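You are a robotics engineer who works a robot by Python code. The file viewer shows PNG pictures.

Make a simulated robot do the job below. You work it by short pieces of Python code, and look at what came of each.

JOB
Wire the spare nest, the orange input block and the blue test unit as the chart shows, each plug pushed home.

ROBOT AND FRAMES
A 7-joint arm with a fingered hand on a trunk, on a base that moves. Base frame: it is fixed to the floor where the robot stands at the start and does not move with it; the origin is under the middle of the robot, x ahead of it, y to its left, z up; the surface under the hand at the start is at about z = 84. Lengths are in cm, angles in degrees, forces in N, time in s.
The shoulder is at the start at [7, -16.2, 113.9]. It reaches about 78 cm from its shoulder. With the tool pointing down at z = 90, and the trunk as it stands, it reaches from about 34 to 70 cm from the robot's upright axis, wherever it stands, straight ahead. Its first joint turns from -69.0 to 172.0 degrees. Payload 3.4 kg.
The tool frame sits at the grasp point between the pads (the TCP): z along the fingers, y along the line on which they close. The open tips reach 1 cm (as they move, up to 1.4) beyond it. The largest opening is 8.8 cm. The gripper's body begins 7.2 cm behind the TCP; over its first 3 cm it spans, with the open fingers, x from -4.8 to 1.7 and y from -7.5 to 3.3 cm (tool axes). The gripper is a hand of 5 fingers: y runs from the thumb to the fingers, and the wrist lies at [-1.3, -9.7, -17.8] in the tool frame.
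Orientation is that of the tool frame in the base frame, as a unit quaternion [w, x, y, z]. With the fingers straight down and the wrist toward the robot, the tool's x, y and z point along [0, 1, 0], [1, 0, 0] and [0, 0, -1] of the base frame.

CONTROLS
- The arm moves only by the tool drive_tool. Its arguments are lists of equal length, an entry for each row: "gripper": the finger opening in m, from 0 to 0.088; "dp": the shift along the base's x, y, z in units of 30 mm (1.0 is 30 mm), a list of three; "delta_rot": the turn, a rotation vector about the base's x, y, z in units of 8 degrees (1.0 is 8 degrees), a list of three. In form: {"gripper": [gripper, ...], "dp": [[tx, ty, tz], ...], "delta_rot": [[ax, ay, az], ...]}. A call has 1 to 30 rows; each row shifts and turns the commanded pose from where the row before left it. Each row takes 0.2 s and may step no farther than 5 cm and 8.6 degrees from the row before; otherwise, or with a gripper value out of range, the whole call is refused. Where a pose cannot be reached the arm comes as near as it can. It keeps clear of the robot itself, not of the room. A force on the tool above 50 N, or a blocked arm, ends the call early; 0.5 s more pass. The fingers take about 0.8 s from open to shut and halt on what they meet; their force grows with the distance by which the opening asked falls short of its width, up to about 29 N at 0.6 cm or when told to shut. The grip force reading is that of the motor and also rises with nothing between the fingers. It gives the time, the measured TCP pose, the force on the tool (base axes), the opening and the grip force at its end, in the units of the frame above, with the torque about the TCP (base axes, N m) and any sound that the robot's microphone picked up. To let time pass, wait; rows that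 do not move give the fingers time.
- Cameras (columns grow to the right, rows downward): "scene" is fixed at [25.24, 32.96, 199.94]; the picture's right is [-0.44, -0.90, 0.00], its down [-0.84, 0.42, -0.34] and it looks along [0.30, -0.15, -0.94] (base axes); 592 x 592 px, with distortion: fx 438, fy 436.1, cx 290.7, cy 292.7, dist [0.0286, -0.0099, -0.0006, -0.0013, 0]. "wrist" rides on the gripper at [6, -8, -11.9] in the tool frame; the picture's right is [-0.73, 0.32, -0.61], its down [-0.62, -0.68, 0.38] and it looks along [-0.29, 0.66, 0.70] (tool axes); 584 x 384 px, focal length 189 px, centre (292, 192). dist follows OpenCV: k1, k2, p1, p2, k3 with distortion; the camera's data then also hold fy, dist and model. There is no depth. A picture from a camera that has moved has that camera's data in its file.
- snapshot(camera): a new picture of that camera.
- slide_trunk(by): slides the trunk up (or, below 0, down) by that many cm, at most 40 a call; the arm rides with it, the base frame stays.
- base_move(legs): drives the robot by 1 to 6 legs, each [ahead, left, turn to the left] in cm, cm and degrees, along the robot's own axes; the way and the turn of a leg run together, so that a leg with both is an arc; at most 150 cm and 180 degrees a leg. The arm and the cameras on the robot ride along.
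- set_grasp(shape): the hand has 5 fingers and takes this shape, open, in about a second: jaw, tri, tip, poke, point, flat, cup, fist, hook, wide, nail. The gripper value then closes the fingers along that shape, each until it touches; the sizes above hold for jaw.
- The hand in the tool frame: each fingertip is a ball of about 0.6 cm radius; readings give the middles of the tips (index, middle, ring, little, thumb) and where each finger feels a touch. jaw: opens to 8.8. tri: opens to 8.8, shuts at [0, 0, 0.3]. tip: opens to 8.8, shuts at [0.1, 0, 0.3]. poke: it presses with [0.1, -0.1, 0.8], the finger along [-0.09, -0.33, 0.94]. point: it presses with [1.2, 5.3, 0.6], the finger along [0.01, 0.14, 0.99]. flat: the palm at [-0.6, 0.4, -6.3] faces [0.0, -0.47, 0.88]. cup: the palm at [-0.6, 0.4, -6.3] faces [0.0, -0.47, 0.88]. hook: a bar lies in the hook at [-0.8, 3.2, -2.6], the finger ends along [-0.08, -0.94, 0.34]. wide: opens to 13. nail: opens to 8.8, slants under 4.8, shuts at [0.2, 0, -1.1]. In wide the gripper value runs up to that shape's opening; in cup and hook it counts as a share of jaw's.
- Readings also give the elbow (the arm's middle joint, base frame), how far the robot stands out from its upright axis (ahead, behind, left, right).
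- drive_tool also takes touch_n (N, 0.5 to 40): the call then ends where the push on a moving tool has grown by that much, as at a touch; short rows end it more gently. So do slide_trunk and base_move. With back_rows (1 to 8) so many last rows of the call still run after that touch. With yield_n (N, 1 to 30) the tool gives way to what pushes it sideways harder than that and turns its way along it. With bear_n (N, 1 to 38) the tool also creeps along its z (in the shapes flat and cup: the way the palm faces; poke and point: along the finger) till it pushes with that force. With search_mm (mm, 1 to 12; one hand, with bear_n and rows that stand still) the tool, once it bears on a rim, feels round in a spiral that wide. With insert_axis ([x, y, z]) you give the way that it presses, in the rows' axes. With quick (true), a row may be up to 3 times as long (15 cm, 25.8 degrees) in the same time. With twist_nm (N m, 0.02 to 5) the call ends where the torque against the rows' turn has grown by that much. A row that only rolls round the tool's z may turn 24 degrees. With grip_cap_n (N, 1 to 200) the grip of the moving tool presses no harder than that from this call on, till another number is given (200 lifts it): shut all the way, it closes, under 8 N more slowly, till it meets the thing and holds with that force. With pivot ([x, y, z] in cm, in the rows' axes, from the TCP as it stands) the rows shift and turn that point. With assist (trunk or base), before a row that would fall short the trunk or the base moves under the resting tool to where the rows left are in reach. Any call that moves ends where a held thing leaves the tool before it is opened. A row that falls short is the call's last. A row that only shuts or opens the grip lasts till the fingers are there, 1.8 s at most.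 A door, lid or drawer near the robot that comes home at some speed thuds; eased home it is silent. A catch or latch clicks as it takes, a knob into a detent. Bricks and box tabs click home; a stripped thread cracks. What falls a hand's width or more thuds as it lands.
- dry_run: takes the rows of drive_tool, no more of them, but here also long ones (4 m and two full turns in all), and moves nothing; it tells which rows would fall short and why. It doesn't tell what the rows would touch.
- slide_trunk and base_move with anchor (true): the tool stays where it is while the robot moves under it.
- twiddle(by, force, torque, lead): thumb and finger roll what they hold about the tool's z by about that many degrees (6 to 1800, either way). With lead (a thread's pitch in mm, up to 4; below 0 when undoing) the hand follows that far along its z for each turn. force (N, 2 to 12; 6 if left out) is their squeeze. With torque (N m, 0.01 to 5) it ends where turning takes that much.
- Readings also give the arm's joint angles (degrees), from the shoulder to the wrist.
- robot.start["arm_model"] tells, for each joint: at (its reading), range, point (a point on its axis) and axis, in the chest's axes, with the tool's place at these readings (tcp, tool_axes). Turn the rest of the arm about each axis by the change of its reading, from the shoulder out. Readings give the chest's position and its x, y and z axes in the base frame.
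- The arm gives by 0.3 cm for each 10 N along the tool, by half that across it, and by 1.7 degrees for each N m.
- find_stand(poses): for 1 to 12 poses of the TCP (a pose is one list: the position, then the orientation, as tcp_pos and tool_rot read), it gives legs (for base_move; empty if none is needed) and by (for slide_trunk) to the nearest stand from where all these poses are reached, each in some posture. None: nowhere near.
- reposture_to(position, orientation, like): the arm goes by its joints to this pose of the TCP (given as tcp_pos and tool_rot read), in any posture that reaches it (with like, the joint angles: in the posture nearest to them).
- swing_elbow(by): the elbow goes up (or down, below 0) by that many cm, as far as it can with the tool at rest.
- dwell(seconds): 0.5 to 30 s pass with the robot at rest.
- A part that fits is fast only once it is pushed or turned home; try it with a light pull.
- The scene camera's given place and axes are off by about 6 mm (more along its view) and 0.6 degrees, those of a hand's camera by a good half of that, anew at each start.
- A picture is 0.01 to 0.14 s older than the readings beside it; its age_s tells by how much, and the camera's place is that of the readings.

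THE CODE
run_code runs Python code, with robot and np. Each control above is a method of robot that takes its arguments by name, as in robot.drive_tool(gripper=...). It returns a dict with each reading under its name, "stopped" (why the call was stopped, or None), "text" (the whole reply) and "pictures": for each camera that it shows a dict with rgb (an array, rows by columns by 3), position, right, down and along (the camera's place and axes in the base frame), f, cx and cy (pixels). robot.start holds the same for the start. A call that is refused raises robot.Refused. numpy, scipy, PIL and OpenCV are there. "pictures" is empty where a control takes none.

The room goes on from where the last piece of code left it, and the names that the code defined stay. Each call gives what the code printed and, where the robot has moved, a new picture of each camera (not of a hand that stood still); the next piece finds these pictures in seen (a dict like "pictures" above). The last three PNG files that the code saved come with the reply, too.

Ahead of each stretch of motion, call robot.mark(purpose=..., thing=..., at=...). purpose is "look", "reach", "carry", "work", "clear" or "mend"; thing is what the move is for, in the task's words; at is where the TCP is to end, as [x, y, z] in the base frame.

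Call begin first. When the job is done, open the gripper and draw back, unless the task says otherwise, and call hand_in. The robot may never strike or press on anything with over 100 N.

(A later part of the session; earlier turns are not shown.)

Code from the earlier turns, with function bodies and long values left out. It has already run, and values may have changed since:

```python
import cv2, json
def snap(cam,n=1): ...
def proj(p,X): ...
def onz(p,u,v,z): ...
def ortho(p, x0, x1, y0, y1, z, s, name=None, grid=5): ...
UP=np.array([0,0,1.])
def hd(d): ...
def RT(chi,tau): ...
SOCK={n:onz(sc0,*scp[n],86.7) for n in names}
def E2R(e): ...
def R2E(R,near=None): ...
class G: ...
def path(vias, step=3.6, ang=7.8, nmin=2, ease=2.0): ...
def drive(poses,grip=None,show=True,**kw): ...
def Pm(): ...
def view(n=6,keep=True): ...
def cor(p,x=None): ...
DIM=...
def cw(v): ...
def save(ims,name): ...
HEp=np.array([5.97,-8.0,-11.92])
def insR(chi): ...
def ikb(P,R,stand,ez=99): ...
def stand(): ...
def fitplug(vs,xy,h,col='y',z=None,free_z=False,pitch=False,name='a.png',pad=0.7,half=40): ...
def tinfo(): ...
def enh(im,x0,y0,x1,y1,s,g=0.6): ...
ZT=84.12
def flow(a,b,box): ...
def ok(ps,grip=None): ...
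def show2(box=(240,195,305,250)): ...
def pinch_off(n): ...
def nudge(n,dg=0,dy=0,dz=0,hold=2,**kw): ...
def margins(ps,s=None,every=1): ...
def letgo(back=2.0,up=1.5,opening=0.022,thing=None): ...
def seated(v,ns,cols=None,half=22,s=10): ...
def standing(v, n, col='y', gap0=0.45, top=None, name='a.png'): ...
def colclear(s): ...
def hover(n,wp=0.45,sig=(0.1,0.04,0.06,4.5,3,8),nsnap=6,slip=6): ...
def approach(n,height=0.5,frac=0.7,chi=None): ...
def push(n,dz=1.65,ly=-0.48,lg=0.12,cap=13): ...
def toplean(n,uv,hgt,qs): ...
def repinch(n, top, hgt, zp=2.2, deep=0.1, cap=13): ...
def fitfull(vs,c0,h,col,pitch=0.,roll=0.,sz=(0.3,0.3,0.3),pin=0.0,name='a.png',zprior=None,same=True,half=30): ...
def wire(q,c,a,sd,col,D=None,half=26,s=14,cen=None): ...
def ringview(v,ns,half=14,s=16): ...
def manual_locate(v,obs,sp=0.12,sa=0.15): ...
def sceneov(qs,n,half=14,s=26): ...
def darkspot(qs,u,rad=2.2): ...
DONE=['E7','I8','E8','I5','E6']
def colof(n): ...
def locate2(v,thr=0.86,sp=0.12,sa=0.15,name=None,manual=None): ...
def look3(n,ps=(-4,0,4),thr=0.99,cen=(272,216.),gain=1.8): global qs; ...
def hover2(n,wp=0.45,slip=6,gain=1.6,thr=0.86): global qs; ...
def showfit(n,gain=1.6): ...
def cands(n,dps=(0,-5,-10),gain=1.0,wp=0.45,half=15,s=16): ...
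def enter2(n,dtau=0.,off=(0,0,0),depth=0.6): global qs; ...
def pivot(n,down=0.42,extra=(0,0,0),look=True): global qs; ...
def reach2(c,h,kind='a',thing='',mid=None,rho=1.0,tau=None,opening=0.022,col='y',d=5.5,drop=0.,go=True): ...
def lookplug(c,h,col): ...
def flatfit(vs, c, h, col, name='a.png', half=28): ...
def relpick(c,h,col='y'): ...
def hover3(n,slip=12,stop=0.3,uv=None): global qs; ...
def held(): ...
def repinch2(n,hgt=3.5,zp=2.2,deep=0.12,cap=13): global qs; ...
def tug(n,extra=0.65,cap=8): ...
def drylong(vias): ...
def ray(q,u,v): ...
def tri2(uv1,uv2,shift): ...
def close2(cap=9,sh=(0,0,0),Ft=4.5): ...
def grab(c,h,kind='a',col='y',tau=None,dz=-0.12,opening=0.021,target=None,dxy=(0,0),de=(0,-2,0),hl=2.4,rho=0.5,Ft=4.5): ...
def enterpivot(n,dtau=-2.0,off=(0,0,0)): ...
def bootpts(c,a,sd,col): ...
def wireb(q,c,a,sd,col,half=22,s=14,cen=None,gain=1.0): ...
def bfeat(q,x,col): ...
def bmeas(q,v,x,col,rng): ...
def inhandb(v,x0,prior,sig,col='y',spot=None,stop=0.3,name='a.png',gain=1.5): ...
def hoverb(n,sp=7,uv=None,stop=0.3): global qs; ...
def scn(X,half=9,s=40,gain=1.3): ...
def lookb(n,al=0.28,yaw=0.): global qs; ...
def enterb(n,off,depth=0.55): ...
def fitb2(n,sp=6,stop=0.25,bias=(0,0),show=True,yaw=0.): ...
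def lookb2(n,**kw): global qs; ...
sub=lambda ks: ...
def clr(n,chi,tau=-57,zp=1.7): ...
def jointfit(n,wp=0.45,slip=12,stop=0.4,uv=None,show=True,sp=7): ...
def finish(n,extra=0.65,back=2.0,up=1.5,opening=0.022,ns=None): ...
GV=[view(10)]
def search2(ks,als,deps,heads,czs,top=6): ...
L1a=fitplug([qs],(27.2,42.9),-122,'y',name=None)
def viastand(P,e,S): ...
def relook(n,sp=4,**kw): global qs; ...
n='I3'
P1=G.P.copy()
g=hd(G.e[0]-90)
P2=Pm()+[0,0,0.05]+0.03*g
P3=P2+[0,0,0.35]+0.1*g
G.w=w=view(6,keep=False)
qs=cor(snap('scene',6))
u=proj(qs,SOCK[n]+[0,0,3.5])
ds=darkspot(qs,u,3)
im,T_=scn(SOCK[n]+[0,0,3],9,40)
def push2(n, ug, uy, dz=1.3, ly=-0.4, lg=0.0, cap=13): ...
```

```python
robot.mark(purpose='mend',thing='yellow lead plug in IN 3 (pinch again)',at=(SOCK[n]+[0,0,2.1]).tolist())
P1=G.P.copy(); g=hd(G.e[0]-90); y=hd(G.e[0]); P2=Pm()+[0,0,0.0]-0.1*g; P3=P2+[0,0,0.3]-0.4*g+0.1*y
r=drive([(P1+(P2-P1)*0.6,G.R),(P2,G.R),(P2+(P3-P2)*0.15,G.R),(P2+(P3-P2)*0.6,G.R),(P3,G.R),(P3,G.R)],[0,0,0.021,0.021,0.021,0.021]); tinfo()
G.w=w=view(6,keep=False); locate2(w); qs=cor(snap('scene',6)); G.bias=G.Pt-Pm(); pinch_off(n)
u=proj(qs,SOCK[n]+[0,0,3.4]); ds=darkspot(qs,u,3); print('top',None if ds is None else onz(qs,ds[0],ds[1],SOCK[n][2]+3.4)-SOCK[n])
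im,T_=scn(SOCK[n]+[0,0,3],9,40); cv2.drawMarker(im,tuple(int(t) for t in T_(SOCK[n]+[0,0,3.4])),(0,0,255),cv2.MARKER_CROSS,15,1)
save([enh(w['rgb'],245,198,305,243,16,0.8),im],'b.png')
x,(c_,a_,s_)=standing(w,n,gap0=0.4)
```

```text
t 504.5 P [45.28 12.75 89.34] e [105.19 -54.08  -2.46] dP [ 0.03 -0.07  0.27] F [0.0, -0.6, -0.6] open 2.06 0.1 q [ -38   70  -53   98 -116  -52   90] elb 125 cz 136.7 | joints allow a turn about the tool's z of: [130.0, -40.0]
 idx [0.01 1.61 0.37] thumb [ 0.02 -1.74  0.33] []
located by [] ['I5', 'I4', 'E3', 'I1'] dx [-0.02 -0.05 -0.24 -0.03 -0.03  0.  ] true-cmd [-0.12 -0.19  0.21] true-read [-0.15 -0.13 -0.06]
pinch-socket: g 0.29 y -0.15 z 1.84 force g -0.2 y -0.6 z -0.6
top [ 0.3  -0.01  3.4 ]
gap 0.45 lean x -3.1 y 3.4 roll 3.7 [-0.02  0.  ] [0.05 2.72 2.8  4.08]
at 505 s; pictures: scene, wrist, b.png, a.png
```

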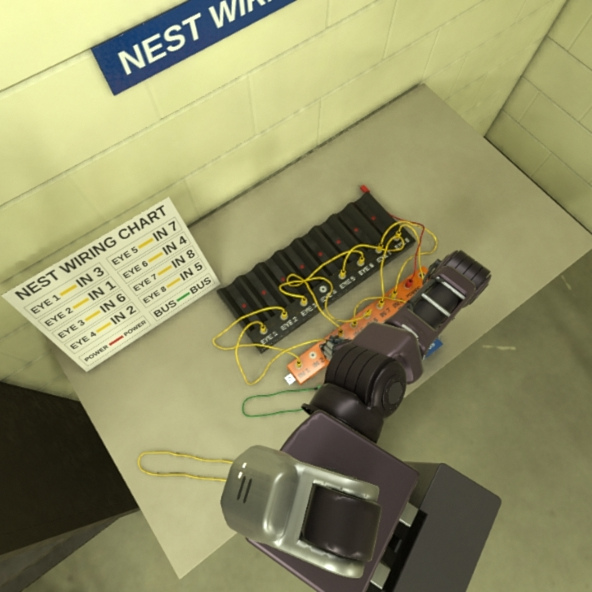

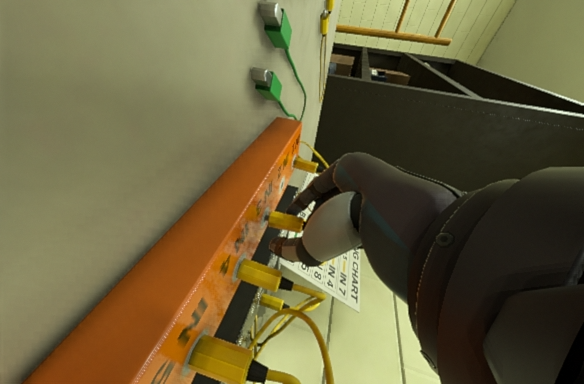

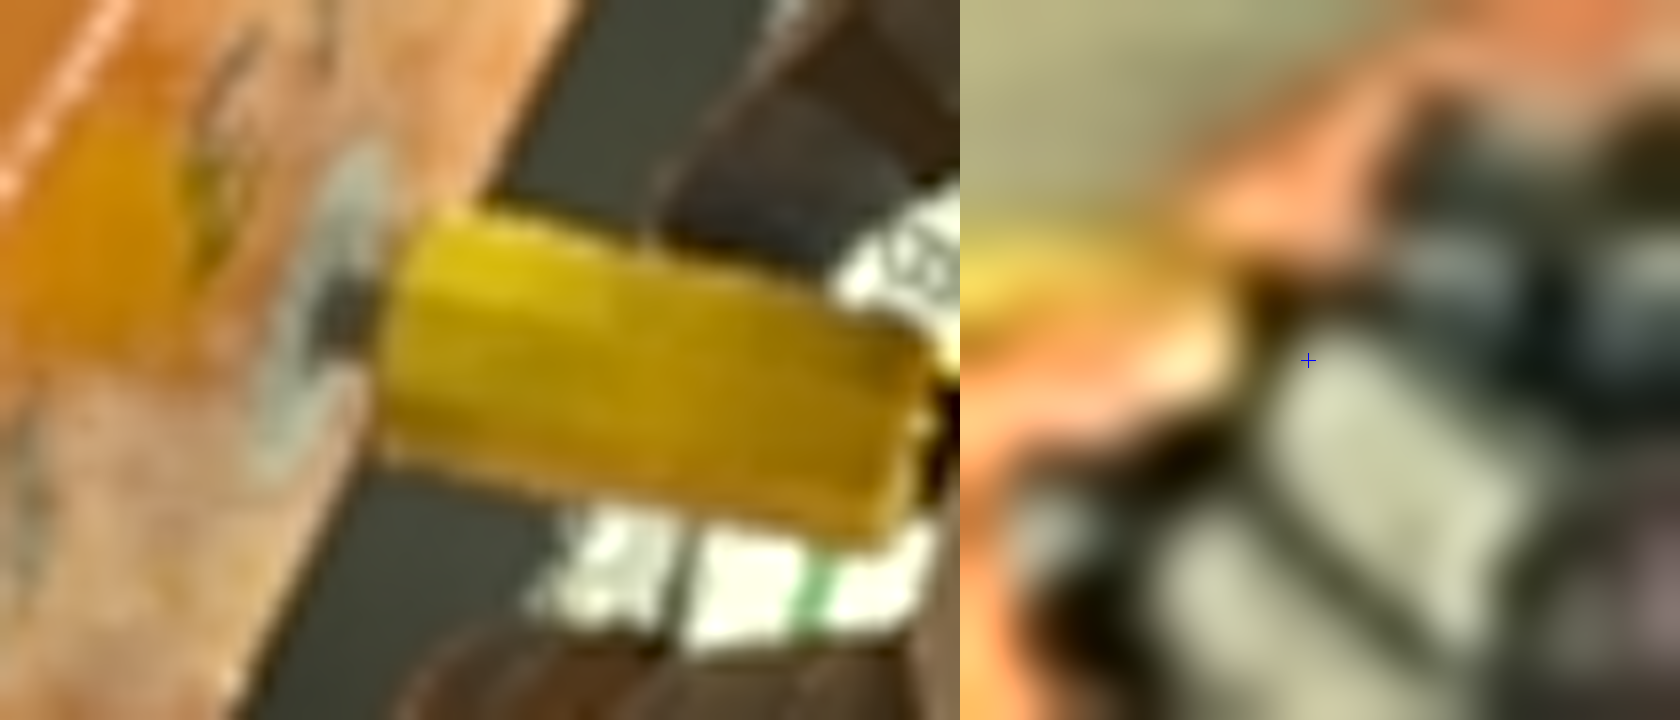

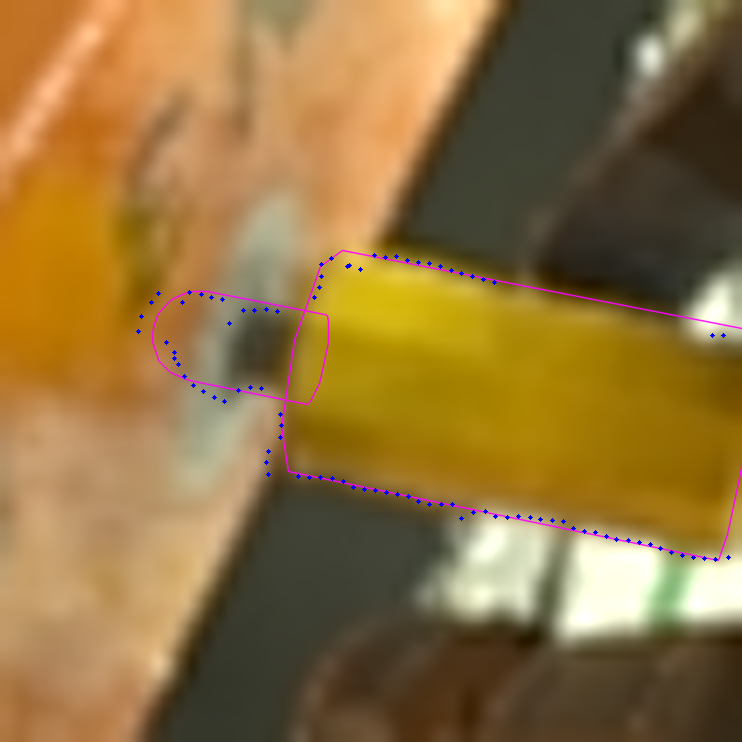

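```python
def centre_open(n,ax,deep=0.03):
    g=G.Rt[:,2]*[1,1,0]; g/=np.linalg.norm(g)
    now=G.Pt+G.Rt@np.array([0.04,-0.06,0.28])-SOCK[n]; sh=ax+deep*g-now; P1=G.P.copy(); print('shift',sh)
    r=drive([(P1+sh*k,G.R) for k in(0.4,0.9,1)],G.grip)
    G.w=w=view(6,keep=False); locate2(w); G.bias=G.Pt-Pm(); now=G.Pt+G.Rt@np.array([0.04,-0.06,0.28])-SOCK[n]; d=now-ax
    print('tips - axis: g %.2f y %.2f z %.2f'%(d@g,d@hd(G.e[0]),d[2])); return d@g,d@hd(G.e[0])
ax=np.array([-0.12,0.13,2.05]); dg,dy=centre_open(n,ax)
if abs(dg-0.03)<0.11 and abs(dy)<0.2:
    r=drive([(G.P,G.R)],0.0,grip_cap_n=13); tinfo()
    a=G.Rt.T@(-UP); G.x=np.array([0.3,0,0,np.degrees(np.arctan2(a[2],a[0])),np.degrees(np.arcsin(a[1])),0]); G.nospot=True; relook(n)
```

```text
shift [-0.35  0.26  0.19]
t 505.5 P [44.89 13.01 89.37] e [105.18 -53.93  -2.48] dP [-0.01 -0.07  0.11] F [-0.8, 0.2, -0.4] open 2.06 0.0 q [ -38   70  -53   99 -115  -52   89] elb 125 cz 136.7 | joints allow a turn about the tool's z of: [130.0, -40.0]
located by ['I2'] ['I4', 'E3', 'I1'] dx [ 0.09 -0.01 -0.07 -0.05  0.04  0.01] true-cmd [-0.07 -0.13  0.16] true-read [-0.06 -0.07  0.05]
tips - axis: g 0.10 y 0.04 z -0.05
t 506.9 P [45.05 13.2  89.5 ] e [105.09 -53.98  -2.53] dP [0.15 0.12 0.24] F [1.6, 1.8, 1.9] open 0.87 12.5 q [ -38   70  -53   99 -115  -52   89] elb 125 cz 136.7 | mean force: [0.29, 0.27, 0.36] / touch: [[0.34, 0.61, 0.3], -, -, -, [0.12, -0.68, 0.26]] / joints allow a turn about the tool's z of: [130.0, -40.0]
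 idx [0.28 0.91 0.37] touch [0.34 0.61 0.3 ] rel [ 0.06 -0.3  -0.07] down 0.02; thumb [ 0.04 -1.07  0.23] touch [ 0.12 -0.68  0.26] rel [0.08 0.39 0.03] down 0.07; []
located by ['I2'] ['I4', 'E3', 'I1', 'E1'] dx [-0.03  0.12 -0.03 -0.12 -0.03 -0.  ] true-cmd [-0.01 -0.09  0.21] true-read [-0.16 -0.21 -0.03]
pinch-socket: g 0.03 y 0.25 z 1.94 force g 0.4 y 0.2 z 0.4
joint [ 0.25  0.05 -0.09 36.66 -9.36 -6.69] spot None res [0. 0.] sd 3.1658135169678903
top seen-model px None
tip-socket [-0.03 -0.02 -0.65] lean [ 2.33 -6.3 ] camera z 91.3
at 507 s; pictures: scene, wrist, a.png
```

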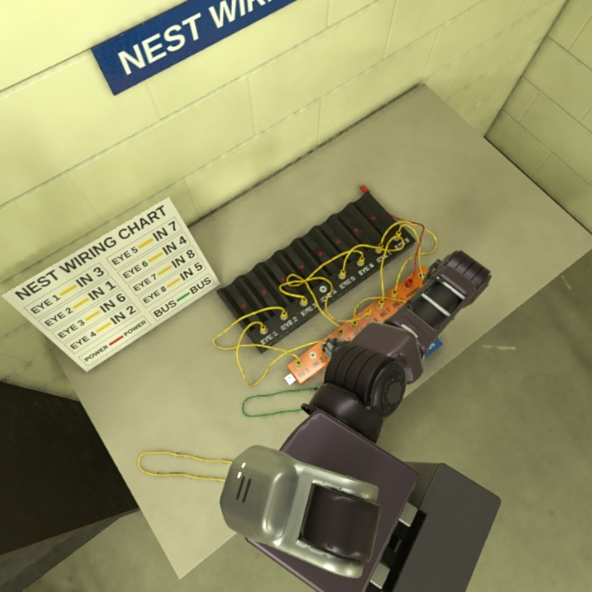

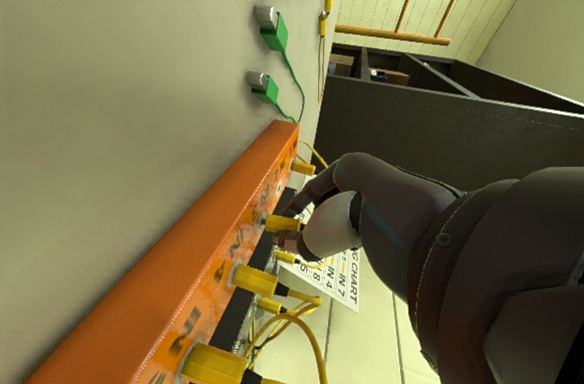

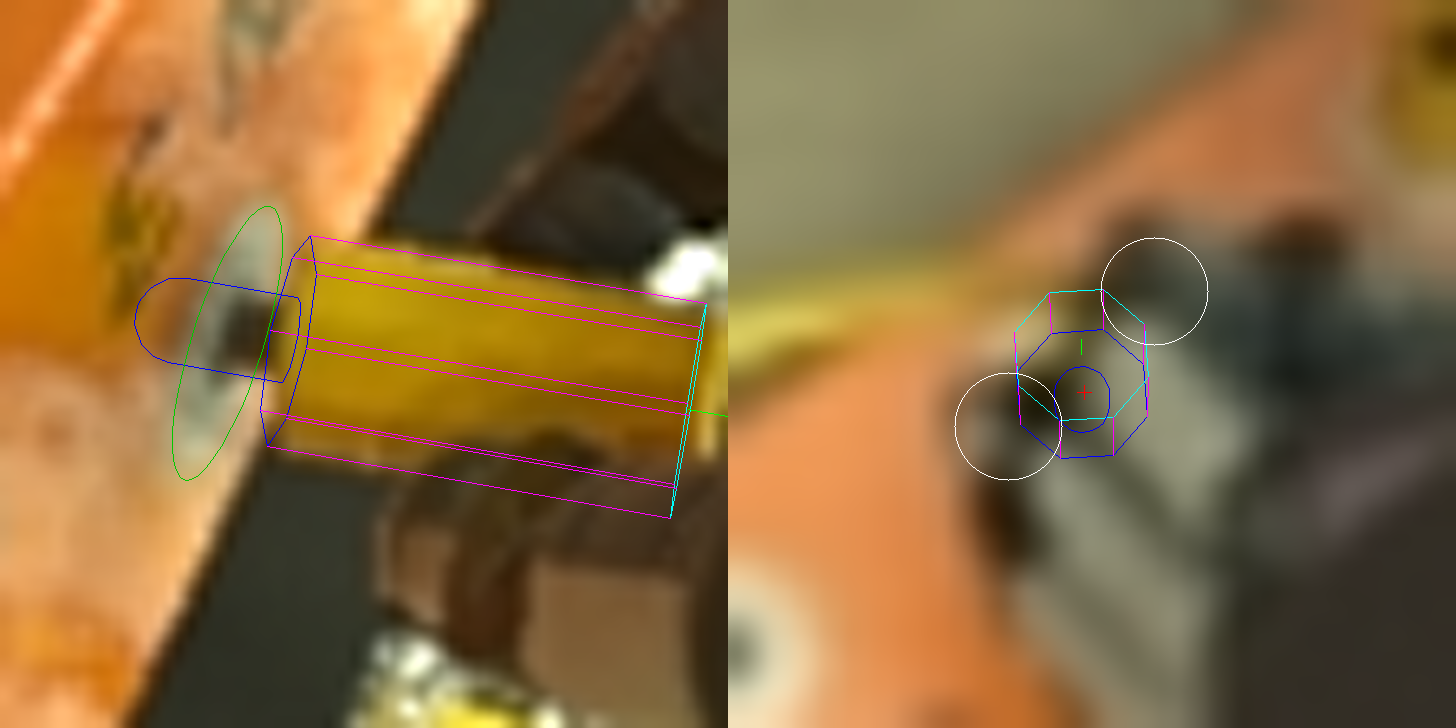

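```python
robot.mark(purpose='work',thing=G.thing,at=(G.P-[0,0,0.8]).tolist())
r=push2(n,0.05,-0.18,dz=1.1,ly=-0.38); print(G.snap); show2()
if G.snap: print(finish(n,extra=0.65))
```

```text
t 508.9 P [45.17 12.82 88.69] e [105.2  -54.27  -2.69] dP [0.07 0.27 0.53] F [1.7, 3.4, 11.8] open 0.81 13.1 q [ -37   68  -54   96 -117  -53   91] elb 124 cz 136.67 | touch: [[0.02, 0.76, 0.31], -, -, -, [-0.13, -0.58, 0.19]] / joints allow a turn about the tool's z of: [120.0, -40.0] / heard: snap
 idx [0.1  1.05 0.43] touch [0.02 0.76 0.31] rel [-0.08 -0.29 -0.12] down -0.12; thumb [-0.15 -0.92  0.17] touch [-0.13 -0.58  0.19] rel [0.02 0.34 0.02] down 0.01; []
pinch-socket: g 0.16 y -0.01 z 1.29 force g 2.5 y 2.8 z 11.8
True
t 510.2 P [45.17 12.9  89.22] e [105.02 -53.92  -2.43] dP [ 0.14  0.1  -0.12] F [2.8, 1.8, -0.8] open 0.87 8.0 q [ -38   70  -53   99 -116  -52   89] elb 125 cz 136.63 | mean force: [2.19, 1.56, -0.03] / touch: [[0.15, 0.61, 0.24], -, -, -, [0.4, -0.67, 0.15]] / joints allow a turn about the tool's z of: [130.0, -40.0]
pinch-socket: g 0.01 y -0.11 z 1.62 force g 2.5 y 0.9 z -0.0
PULL TOO LIGHT OR PLUG FREE
False
at 510 s; pictures: scene, wrist, b.png
```

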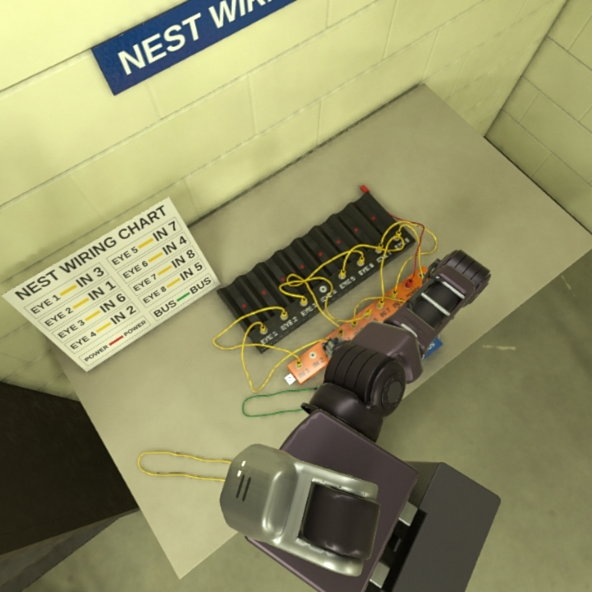

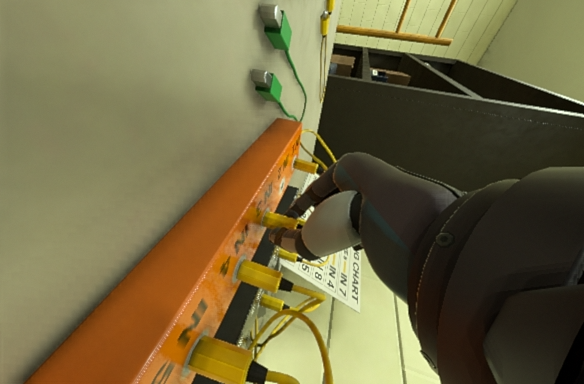

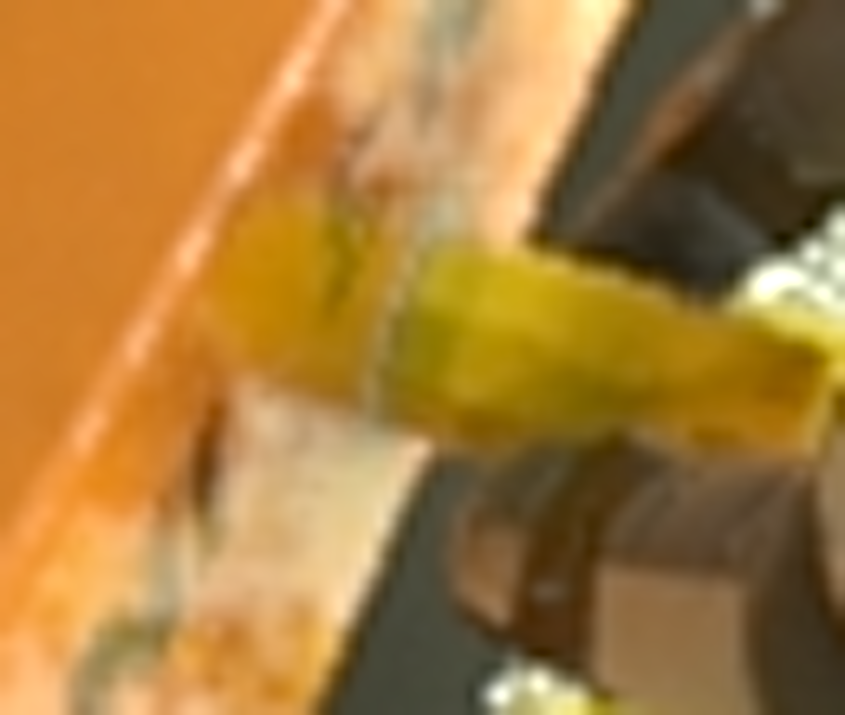

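```python
r=nudge(n,dg=0.15,dy=0.08,dz=0.3,hold=3); show2(); F=r.get('mean force',r['wrist_force'])[2]
if F<-2.0:
    DONE.append(n); letgo(2.0,1.5,0.022); w=view(6); GV.append(w); locate2(w); save(seated(w,[n,'I4'],half=18,s=12),'a.png')
    qs=cor(snap('scene',8)); ortho(qs,15,75,0,70,84.8,14,'c.png')
```

```text
t 511.7 P [45.26 12.96 89.88] e [105.08 -54.08  -2.51] dP [0.11 0.05 0.24] F [2.5, 1.1, -1.6] open 0.86 7.9 q [ -38   70  -53  100 -115  -52   89] elb 126 cz 136.64 | mean force: [2.44, 0.77, -2.72] / touch: [[0.31, 0.47, 0.12], -, -, -, [0.13, -0.66, -0.13]] / joints allow a turn about the tool's z of: [130.0, -40.0]
 idx [0.25 0.8  0.25] touch [0.31 0.47 0.12] rel [ 0.06 -0.33 -0.13] down -0.01; thumb [ 0.07 -0.99  0.22] touch [ 0.13 -0.66 -0.13] rel [ 0.06  0.33 -0.35] down -0.17; []
pinch-socket: g 0.12 y -0.05 z 2.36 force g 2.6 y 0.1 z -2.7
t 513.7 P [43.58 12.47 92.52] e [105.19 -54.08  -2.46] dP [-0.02  0.03  0.2 ] F [0.3, -0.6, -0.3] open 2.42 0.1 q [ -43   75  -53  106 -112  -56   84] elb 128 cz 136.69 | joints allow a turn about the tool's z of: [140.0, -50.0]
located by ['I2'] ['I5', 'I4', 'E3', 'I1', 'E1', 'I3'] dx [ 0.02  0.12 -0.1   0.01  0.03 -0.04] true-cmd [-0.12 -0.2   0.2 ] true-read [-0.09 -0.22 -0.  ]
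at 514 s; pictures: scene, wrist, b.png, a.png, c.png
```

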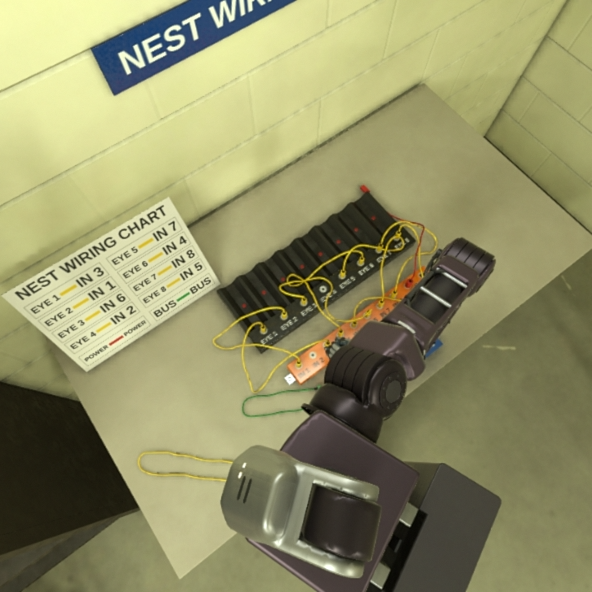

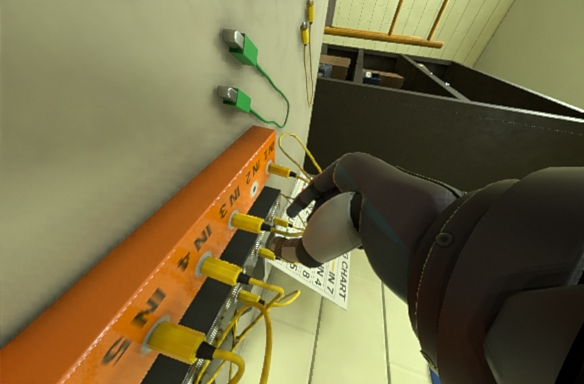

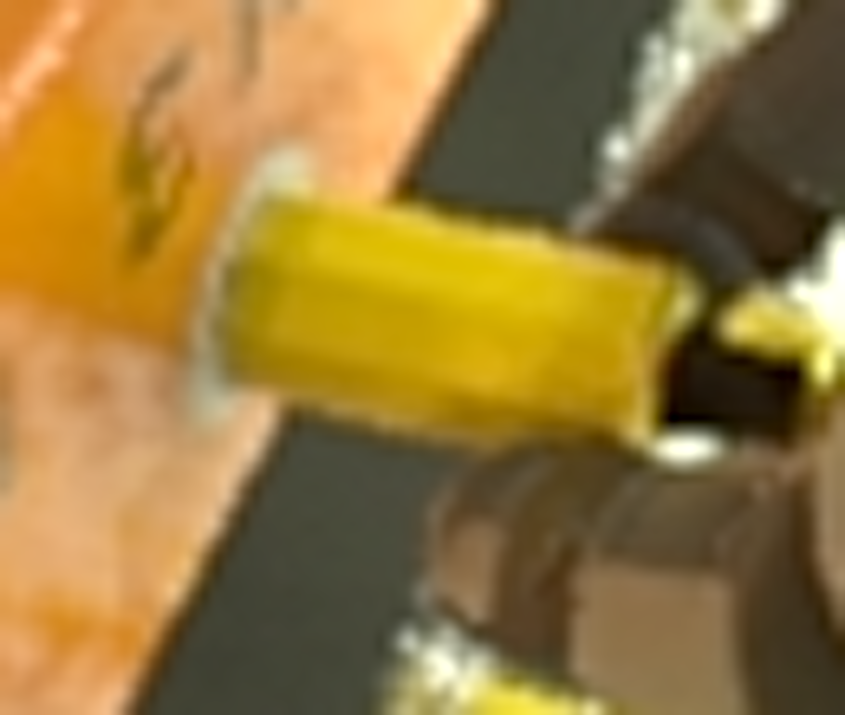

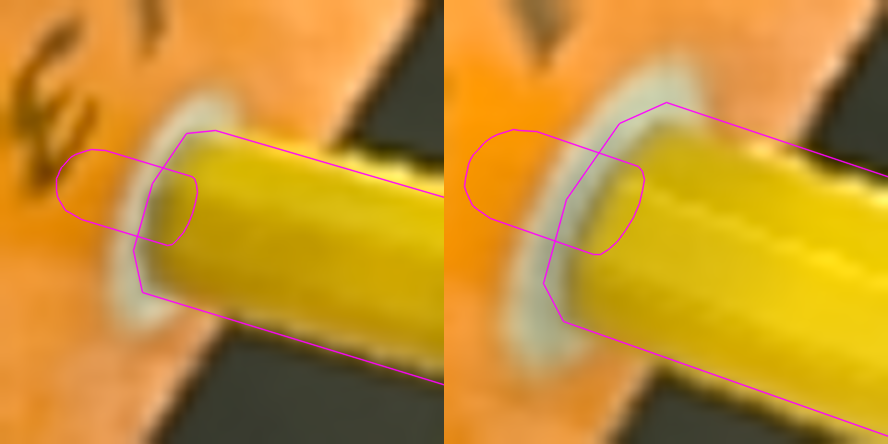

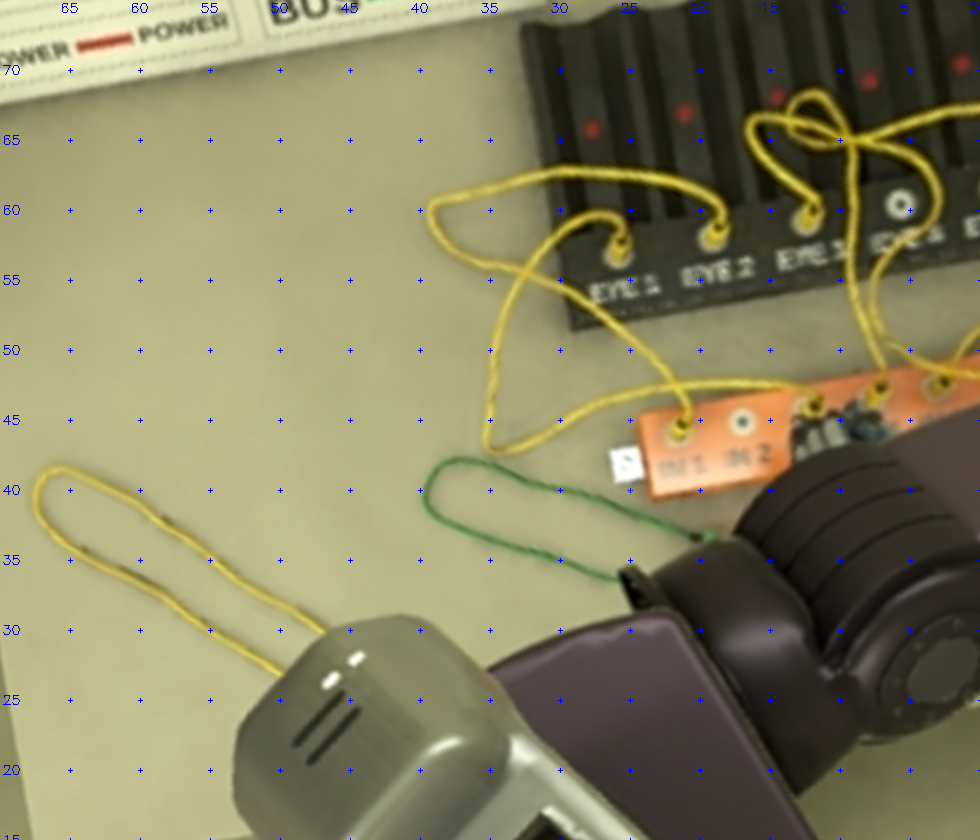

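```python
c=np.r_[L1a[0][:2],ZT+0.64]; h=L1a[1]%360
for v1,v2,f1,f2 in (([41,14,94.5],[37,31,94.5],0.08,0.45),([41,15,95],[38,33,95],0.05,0.3),([41.5,14,96],[40,32,97],0.15,0.6)):
    reach2(c,h,'a','',mid=lambda P0,e0,Pp,ep:[(np.array(v1,float),e0+(ep-e0)*f1),(np.array(v2,float),e0+(ep-e0)*f2)],go=False)
for chi in(92,100,108): clr('I2',chi,-55)
```

```text
[29.21 46.27 89.1 ] [146.92  41.     1.  ] [25. 22. 12.  9. 14. 27. 35. 27.]
16 rows: every row is in reach
[29.21 46.27 89.1 ] [146.92  41.     1.  ] [24. 22. 12.  8.  9. 19. 33. 35. 27.]
18 rows: every row is in reach
[29.21 46.27 89.1 ] [146.92  41.     1.  ] [25.  9. 10.  9. 14. 27. 33. 27.]
16 rows: every row is in reach
I2 92 margin 28 cam [31.2  8.8 91.1] 14.4 I3 knuckle 5.0 I3 [-38.  60. -51. 108. -95. -51.  65.]
I2 100 margin 30 cam [32.5  7.1 91.1] 13.4 I4 knuckle 4.3 I3 [ -36.   64.  -53.  106. -102.  -48.   71.]
I2 108 margin 33 cam [34.   5.5 91.1] 12.2 I4 knuckle 3.7 I3 [ -33.   67.  -56.  104. -110.  -46.   78.]
at 514 s; pictures: scene, wrist
```

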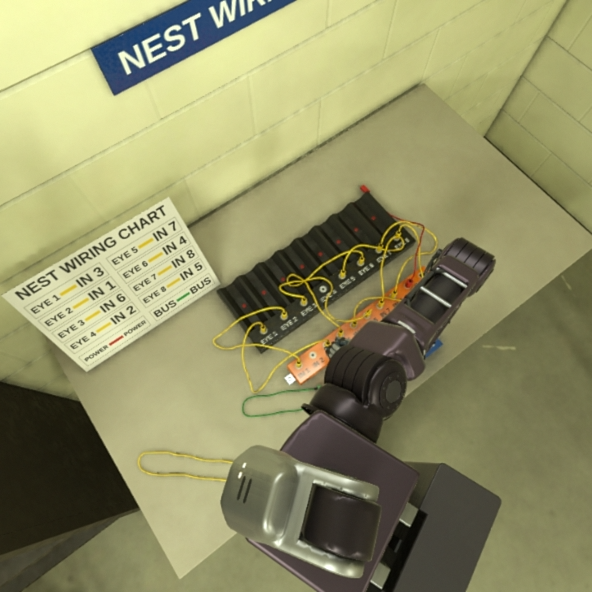

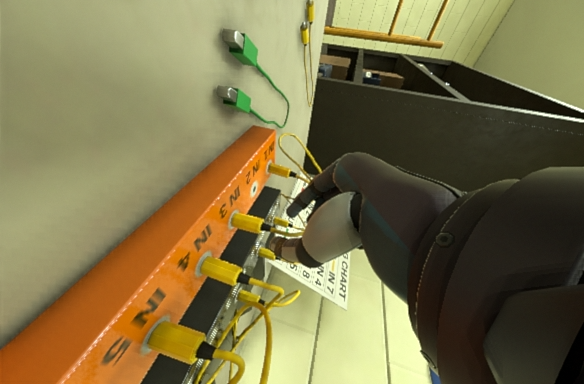

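```python
o=reach2(c,h,'a','yellow lead for EYE 4 - IN 2',mid=lambda P0,e0,Pp,ep:[(np.array([40.5,14,94.5]),e0+(ep-e0)*0.08),(np.array([36.5,31,94.5]),e0+(ep-e0)*0.45)]); print(o)
```

```text
[29.21 46.27 89.1 ] [146.92  41.     1.  ] [25. 23. 12.  8. 13. 26. 35. 27.]
16 rows: every row is in reach
t 518.0 P [29.21 46.21 89.33] e [146.8   40.73   1.04] dP [-0.   -0.06  0.23] F [0.7, -0.2, -0.1] open 2.42 0.0 q [ 44  10 -95  72 104 -70 -49] elb 114 cz 136.74 | joints allow a turn about the tool's z of: [140.0, -30.0]
located by [] [] dx [0. 0. 0. 0. 0. 0.] true-cmd [-0.06 -0.    0.14] true-read [-0.05  0.06 -0.09]
plug [27.05 42.88 84.76] heading 236.0 pitch -0.0 rms 0.26
flat plug [27.11 42.92 84.8 ] h 237.1 roll 11.9 cost 0.25
(array([27.11, 42.92, 84.76]), np.float64(237.05361579822636))
at 518 s; pictures: scene, wrist, a.png
```

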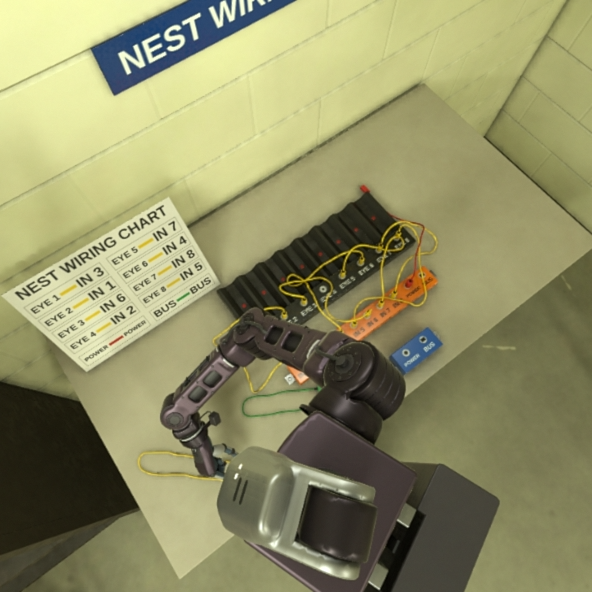

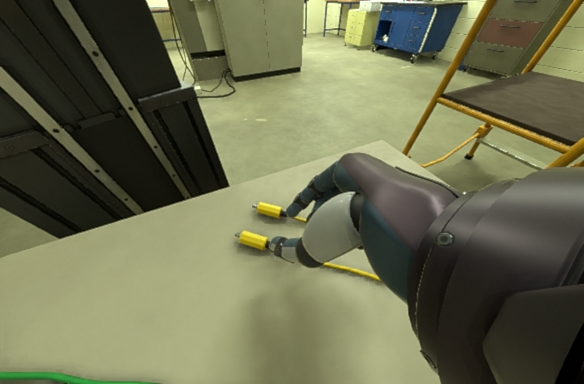

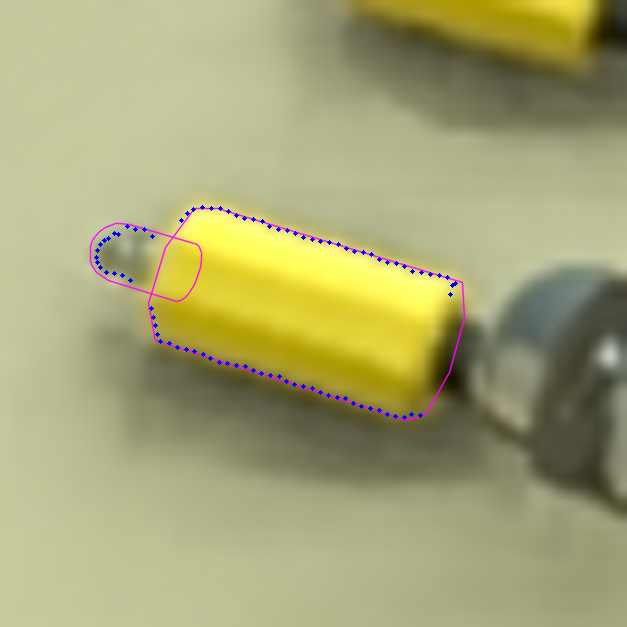

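```python
c,h=o
g_=grab(c,h,target='I2',dxy=(0.2,-0.6),dz=-0.17,Ft=5.2); print(g_)
n='I2'
def carry2(n,chi,height,pre,vias,last=(0,0,2.0)):
    Ri=insR(chi); ei=R2E(Ri,chi); ei[0]+=360*np.round((chi-ei[0])/360); ei[1]+=pre*np.sign(ei[1]); Ri=E2R(ei)
    Ph=SOCK[n]+[0,0,height]-Ri@G.c+[0,0,DIM[G.col]['L']/2+DIM[G.col]['pin']]-(Pm()-G.P)
    P0=G.P.copy(); e0=G.e.copy()
    return path(vias(P0,e0,Ph,ei)+[(Ph+np.array(last),ei+(e0-ei)*0.03),(Ph,ei)])
if g_:
    ps=carry2(n,105,1.1,7,lambda P0,e0,Ph,ei:[(np.array([31,38,91.5]),e0+(ei-e0)*0.3),(np.array([37,23,94.]),e0+(ei-e0)*0.8)],last=(-2.6,0,1.2))
    print(margins(ps).round(), np.array([(P+R@HEp)[2] for P,R in ps]).round(1)); ok(ps,0)
```

```text
target [27.33 43.31 84.78]
t 519.9 P [27.34 43.38 84.96] e [147.33  41.37   0.22] dP [-0.04  0.07  0.32] F [0.0, 0.6, 5.5] open 1.92 0.1 q [ 38  10 -96  67 102 -68 -55] elb 112 cz 136.76 | touch: [[-0.37, 1.77, 1.09], -, -, -, [-0.45, -1.99, 0.93]] / joints allow a turn about the tool's z of: [140.0, -20.0]
 idx [0.12 1.61 0.42] touch [-0.37  1.77  1.09] rel [-0.49  0.16  0.67] down 0.83; thumb [ 0.09 -1.81  0.35] touch [-0.45 -1.99  0.93] rel [-0.54 -0.18  0.58] down 0.79; []
located by [] [] dx [0. 0. 0. 0. 0. 0.] true-cmd [-0.13  0.05  0.28] true-read [-0.09 -0.02 -0.03]
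flat plug [27.1  42.86 84.78] h 237.6 roll 4.4 cost 0.23
mid [27.15 43.02 84.71] plug rel: along 0.16 y -0.04 z 0.05
t 520.6 P [27.25 43.5  85.06] e [147.29  41.32   0.13] dP [-0.13  0.19  0.42] F [-1.8, 0.3, 6.7] open 0.11 8.4 q [ 38  10 -96  68 102 -68 -55] elb 112 cz 136.75 | mean force: [-0.32, 0.91, 6.35] / touch: [[-0.2, 1.06, 0.86], -, -, -, [0.0, -0.82, 0.48]] / joints allow a turn about the tool's z of: [140.0, -20.0]
 idx [0.06 1.1  0.52] touch [-0.2   1.06  0.86] rel [-0.26 -0.04  0.34] down 0.43; thumb [ 0.03 -1.14  0.34] touch [ 0.   -0.82  0.48] rel [-0.03  0.32  0.14] down 0.13; []
in hand [ 0.26 -0.02  0.04 41.22 -1.16 -4.01] sd [0.93 0.79] cost 0.16 n 60 tip [ 1.99 -0.06  2.18]
t 522.1 P [27.58 42.81 86.97] e [147.44  39.25   0.64] dP [-0.    0.1  -0.07] F [-0.1, -0.1, -1.0] open 0.52 4.4 q [ 41  14 -98  78 100 -65 -48] elb 113 cz 136.56 | touch: [[-0.04, 0.74, 0.37], -, -, -, [0.04, -0.61, 0.26]] / joints allow a turn about the tool's z of: [140.0, -40.0]
 idx [0.02 0.93 0.35] touch [-0.04  0.74  0.37] rel [-0.06 -0.19  0.02] down 0.05; thumb [ 0.15 -1.2   0.29] touch [ 0.04 -0.61  0.26] rel [-0.11  0.59 -0.03] down 0.05; []
in hand [ 0.16 -0.   -0.   41.78 -0.63 -5.88] sd [1.56 1.09] cost 0.17 n 59 tip [ 1.96 -0.13  1.99]
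True
[31. 34. 36. 32. 24. 18. 13.  9.  7.  8. 10. 14. 20. 28. 30. 30.] [100.7 101.9 103.1 104.  104.4 104.4 104.2 103.8 103.2 102.3 101.2  99.9  98.   95.6  93.7  93. ]
16 rows: every row is in reach
at 522 s; pictures: scene, wrist, a.png
```

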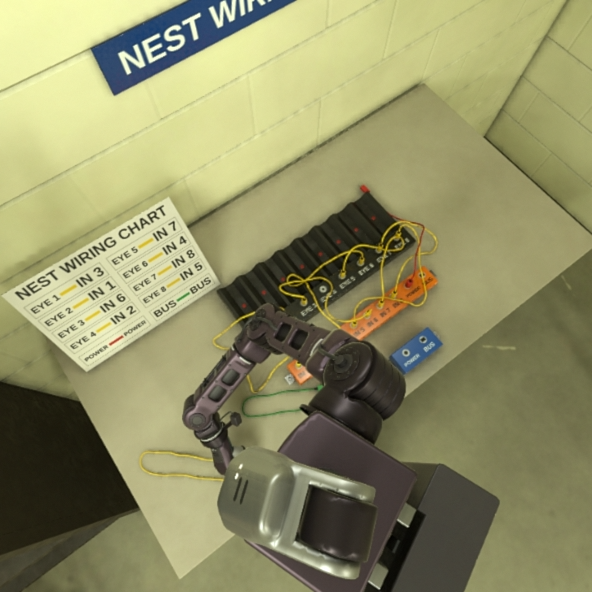

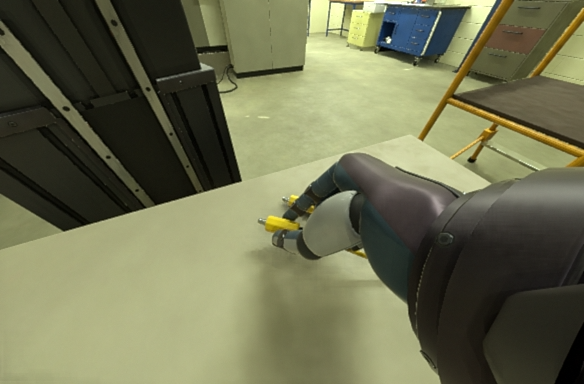

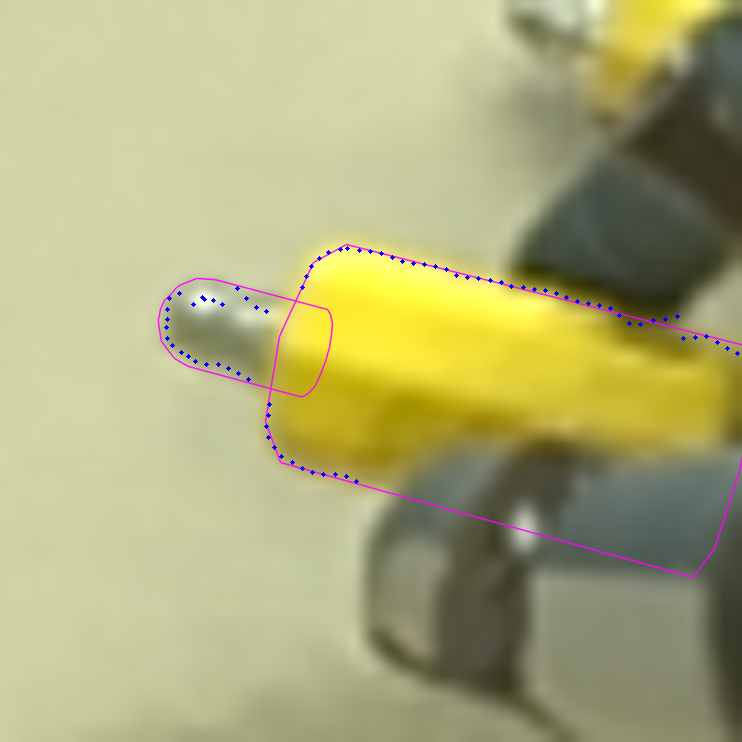

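```python
drive(ps,0.0); print(held()); G.nospot=False
if held(): hover3(n,slip=6)
```

```text
t 525.3 P [37.36 22.09 93.94] e [112.5  -37.45   0.08] dP [0. 0. 0.] F [-0.1, 0.3, 0.3] open 0.03 7.0 q [-29  75 -64 130 -76 -35  48] elb 127 cz 136.5 | joints allow a turn about the tool's z of: [120.0, -70.0] / stopped in row 14: the held thing left the tool; the commanded pose is now the measured one
STOPPED: stopped in row 14: the held thing left the tool; the commanded pose is now the measured one
False
at 525 s; pictures: scene, wrist
```

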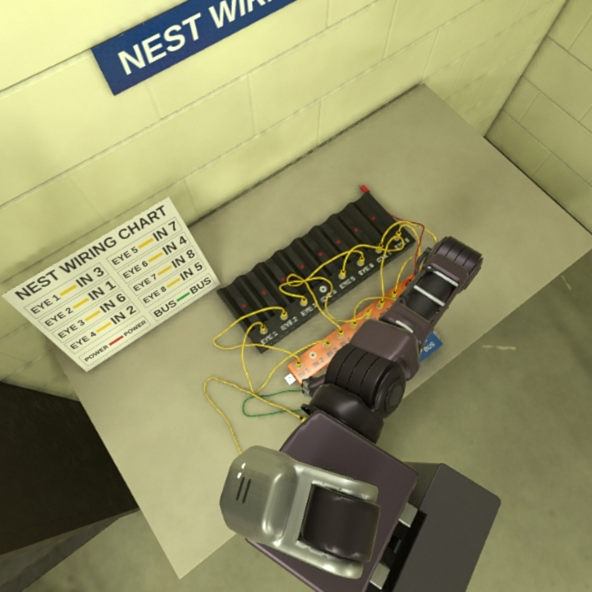

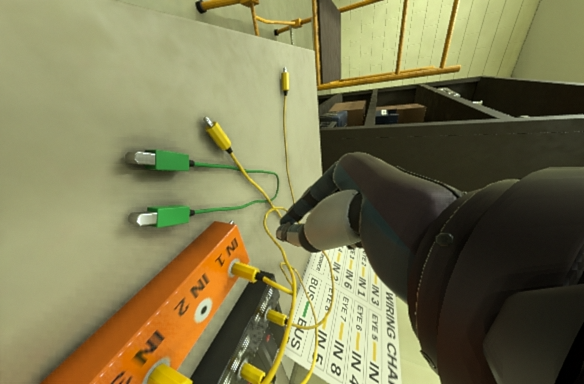

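```python
w=view(8); G.w=w; GV.append(w); locate2(w); qs=cor(snap('scene',8)); q=cw(w)
ortho(qs,15,75,0,70,84.8,14,'b.png'); ortho(q,15,55,5,60,84.76,18,'c.png')
for uv0,uv1 in(((211,125),(227,147)),((285,73),(286,90))):
    A=onz(q,*uv0,84.76); B=onz(q,*uv1,84.76); print(A,B,(A+B)/2,np.degrees(np.arctan2(*(A-B)[1::-1])))
A=onz(q,211,125,84.76); B=onz(q,227,147,84.76); c,h=fitplug([q],((A+B)/2)[:2],np.degrees(np.arctan2(*(A-B)[1::-1])),'y',name=None); c,h=flatfit([q],c,h,'y'); h%=360
for tau in(41,36): print(tau,ikb(c,RT(h-90,tau),stand()))
```

```text
located by ['I2'] ['I1', 'E1'] dx [ 0.06 -0.   -0.03  0.04  0.02 -0.05] true-cmd [-0.17 -0.2   0.06] true-read [-0.17 -0.2   0.06]
[28.83 25.14 84.76] [31.28 26.86 84.76] [30.06 26.   84.76] -144.93919336180534
[21.12 44.92 84.76] [23.8  44.84 84.76] [22.46 44.88 84.76] 178.23307252905198
plug [30.23 26.29 84.76] heading -143.7 pitch 0.0 rms 0.48
flat plug [30.16 26.16 84.76] h -145.6 roll -0.4 cost 0.26
41 (np.float64(37.876385866208324), array([  37.04,   46.33, -109.12,   94.06,  113.98,  -40.29,  -62.83]), array([ 51.  ,   9.12, 117.43]))
36 (np.float64(42.36620676647032), array([  32.92,   49.11, -103.69,   98.3 ,  103.96,  -38.63,  -58.57]), array([ 50.11,   7.31, 117.48]))
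at 526 s; pictures: b.png, c.png, a.png
```

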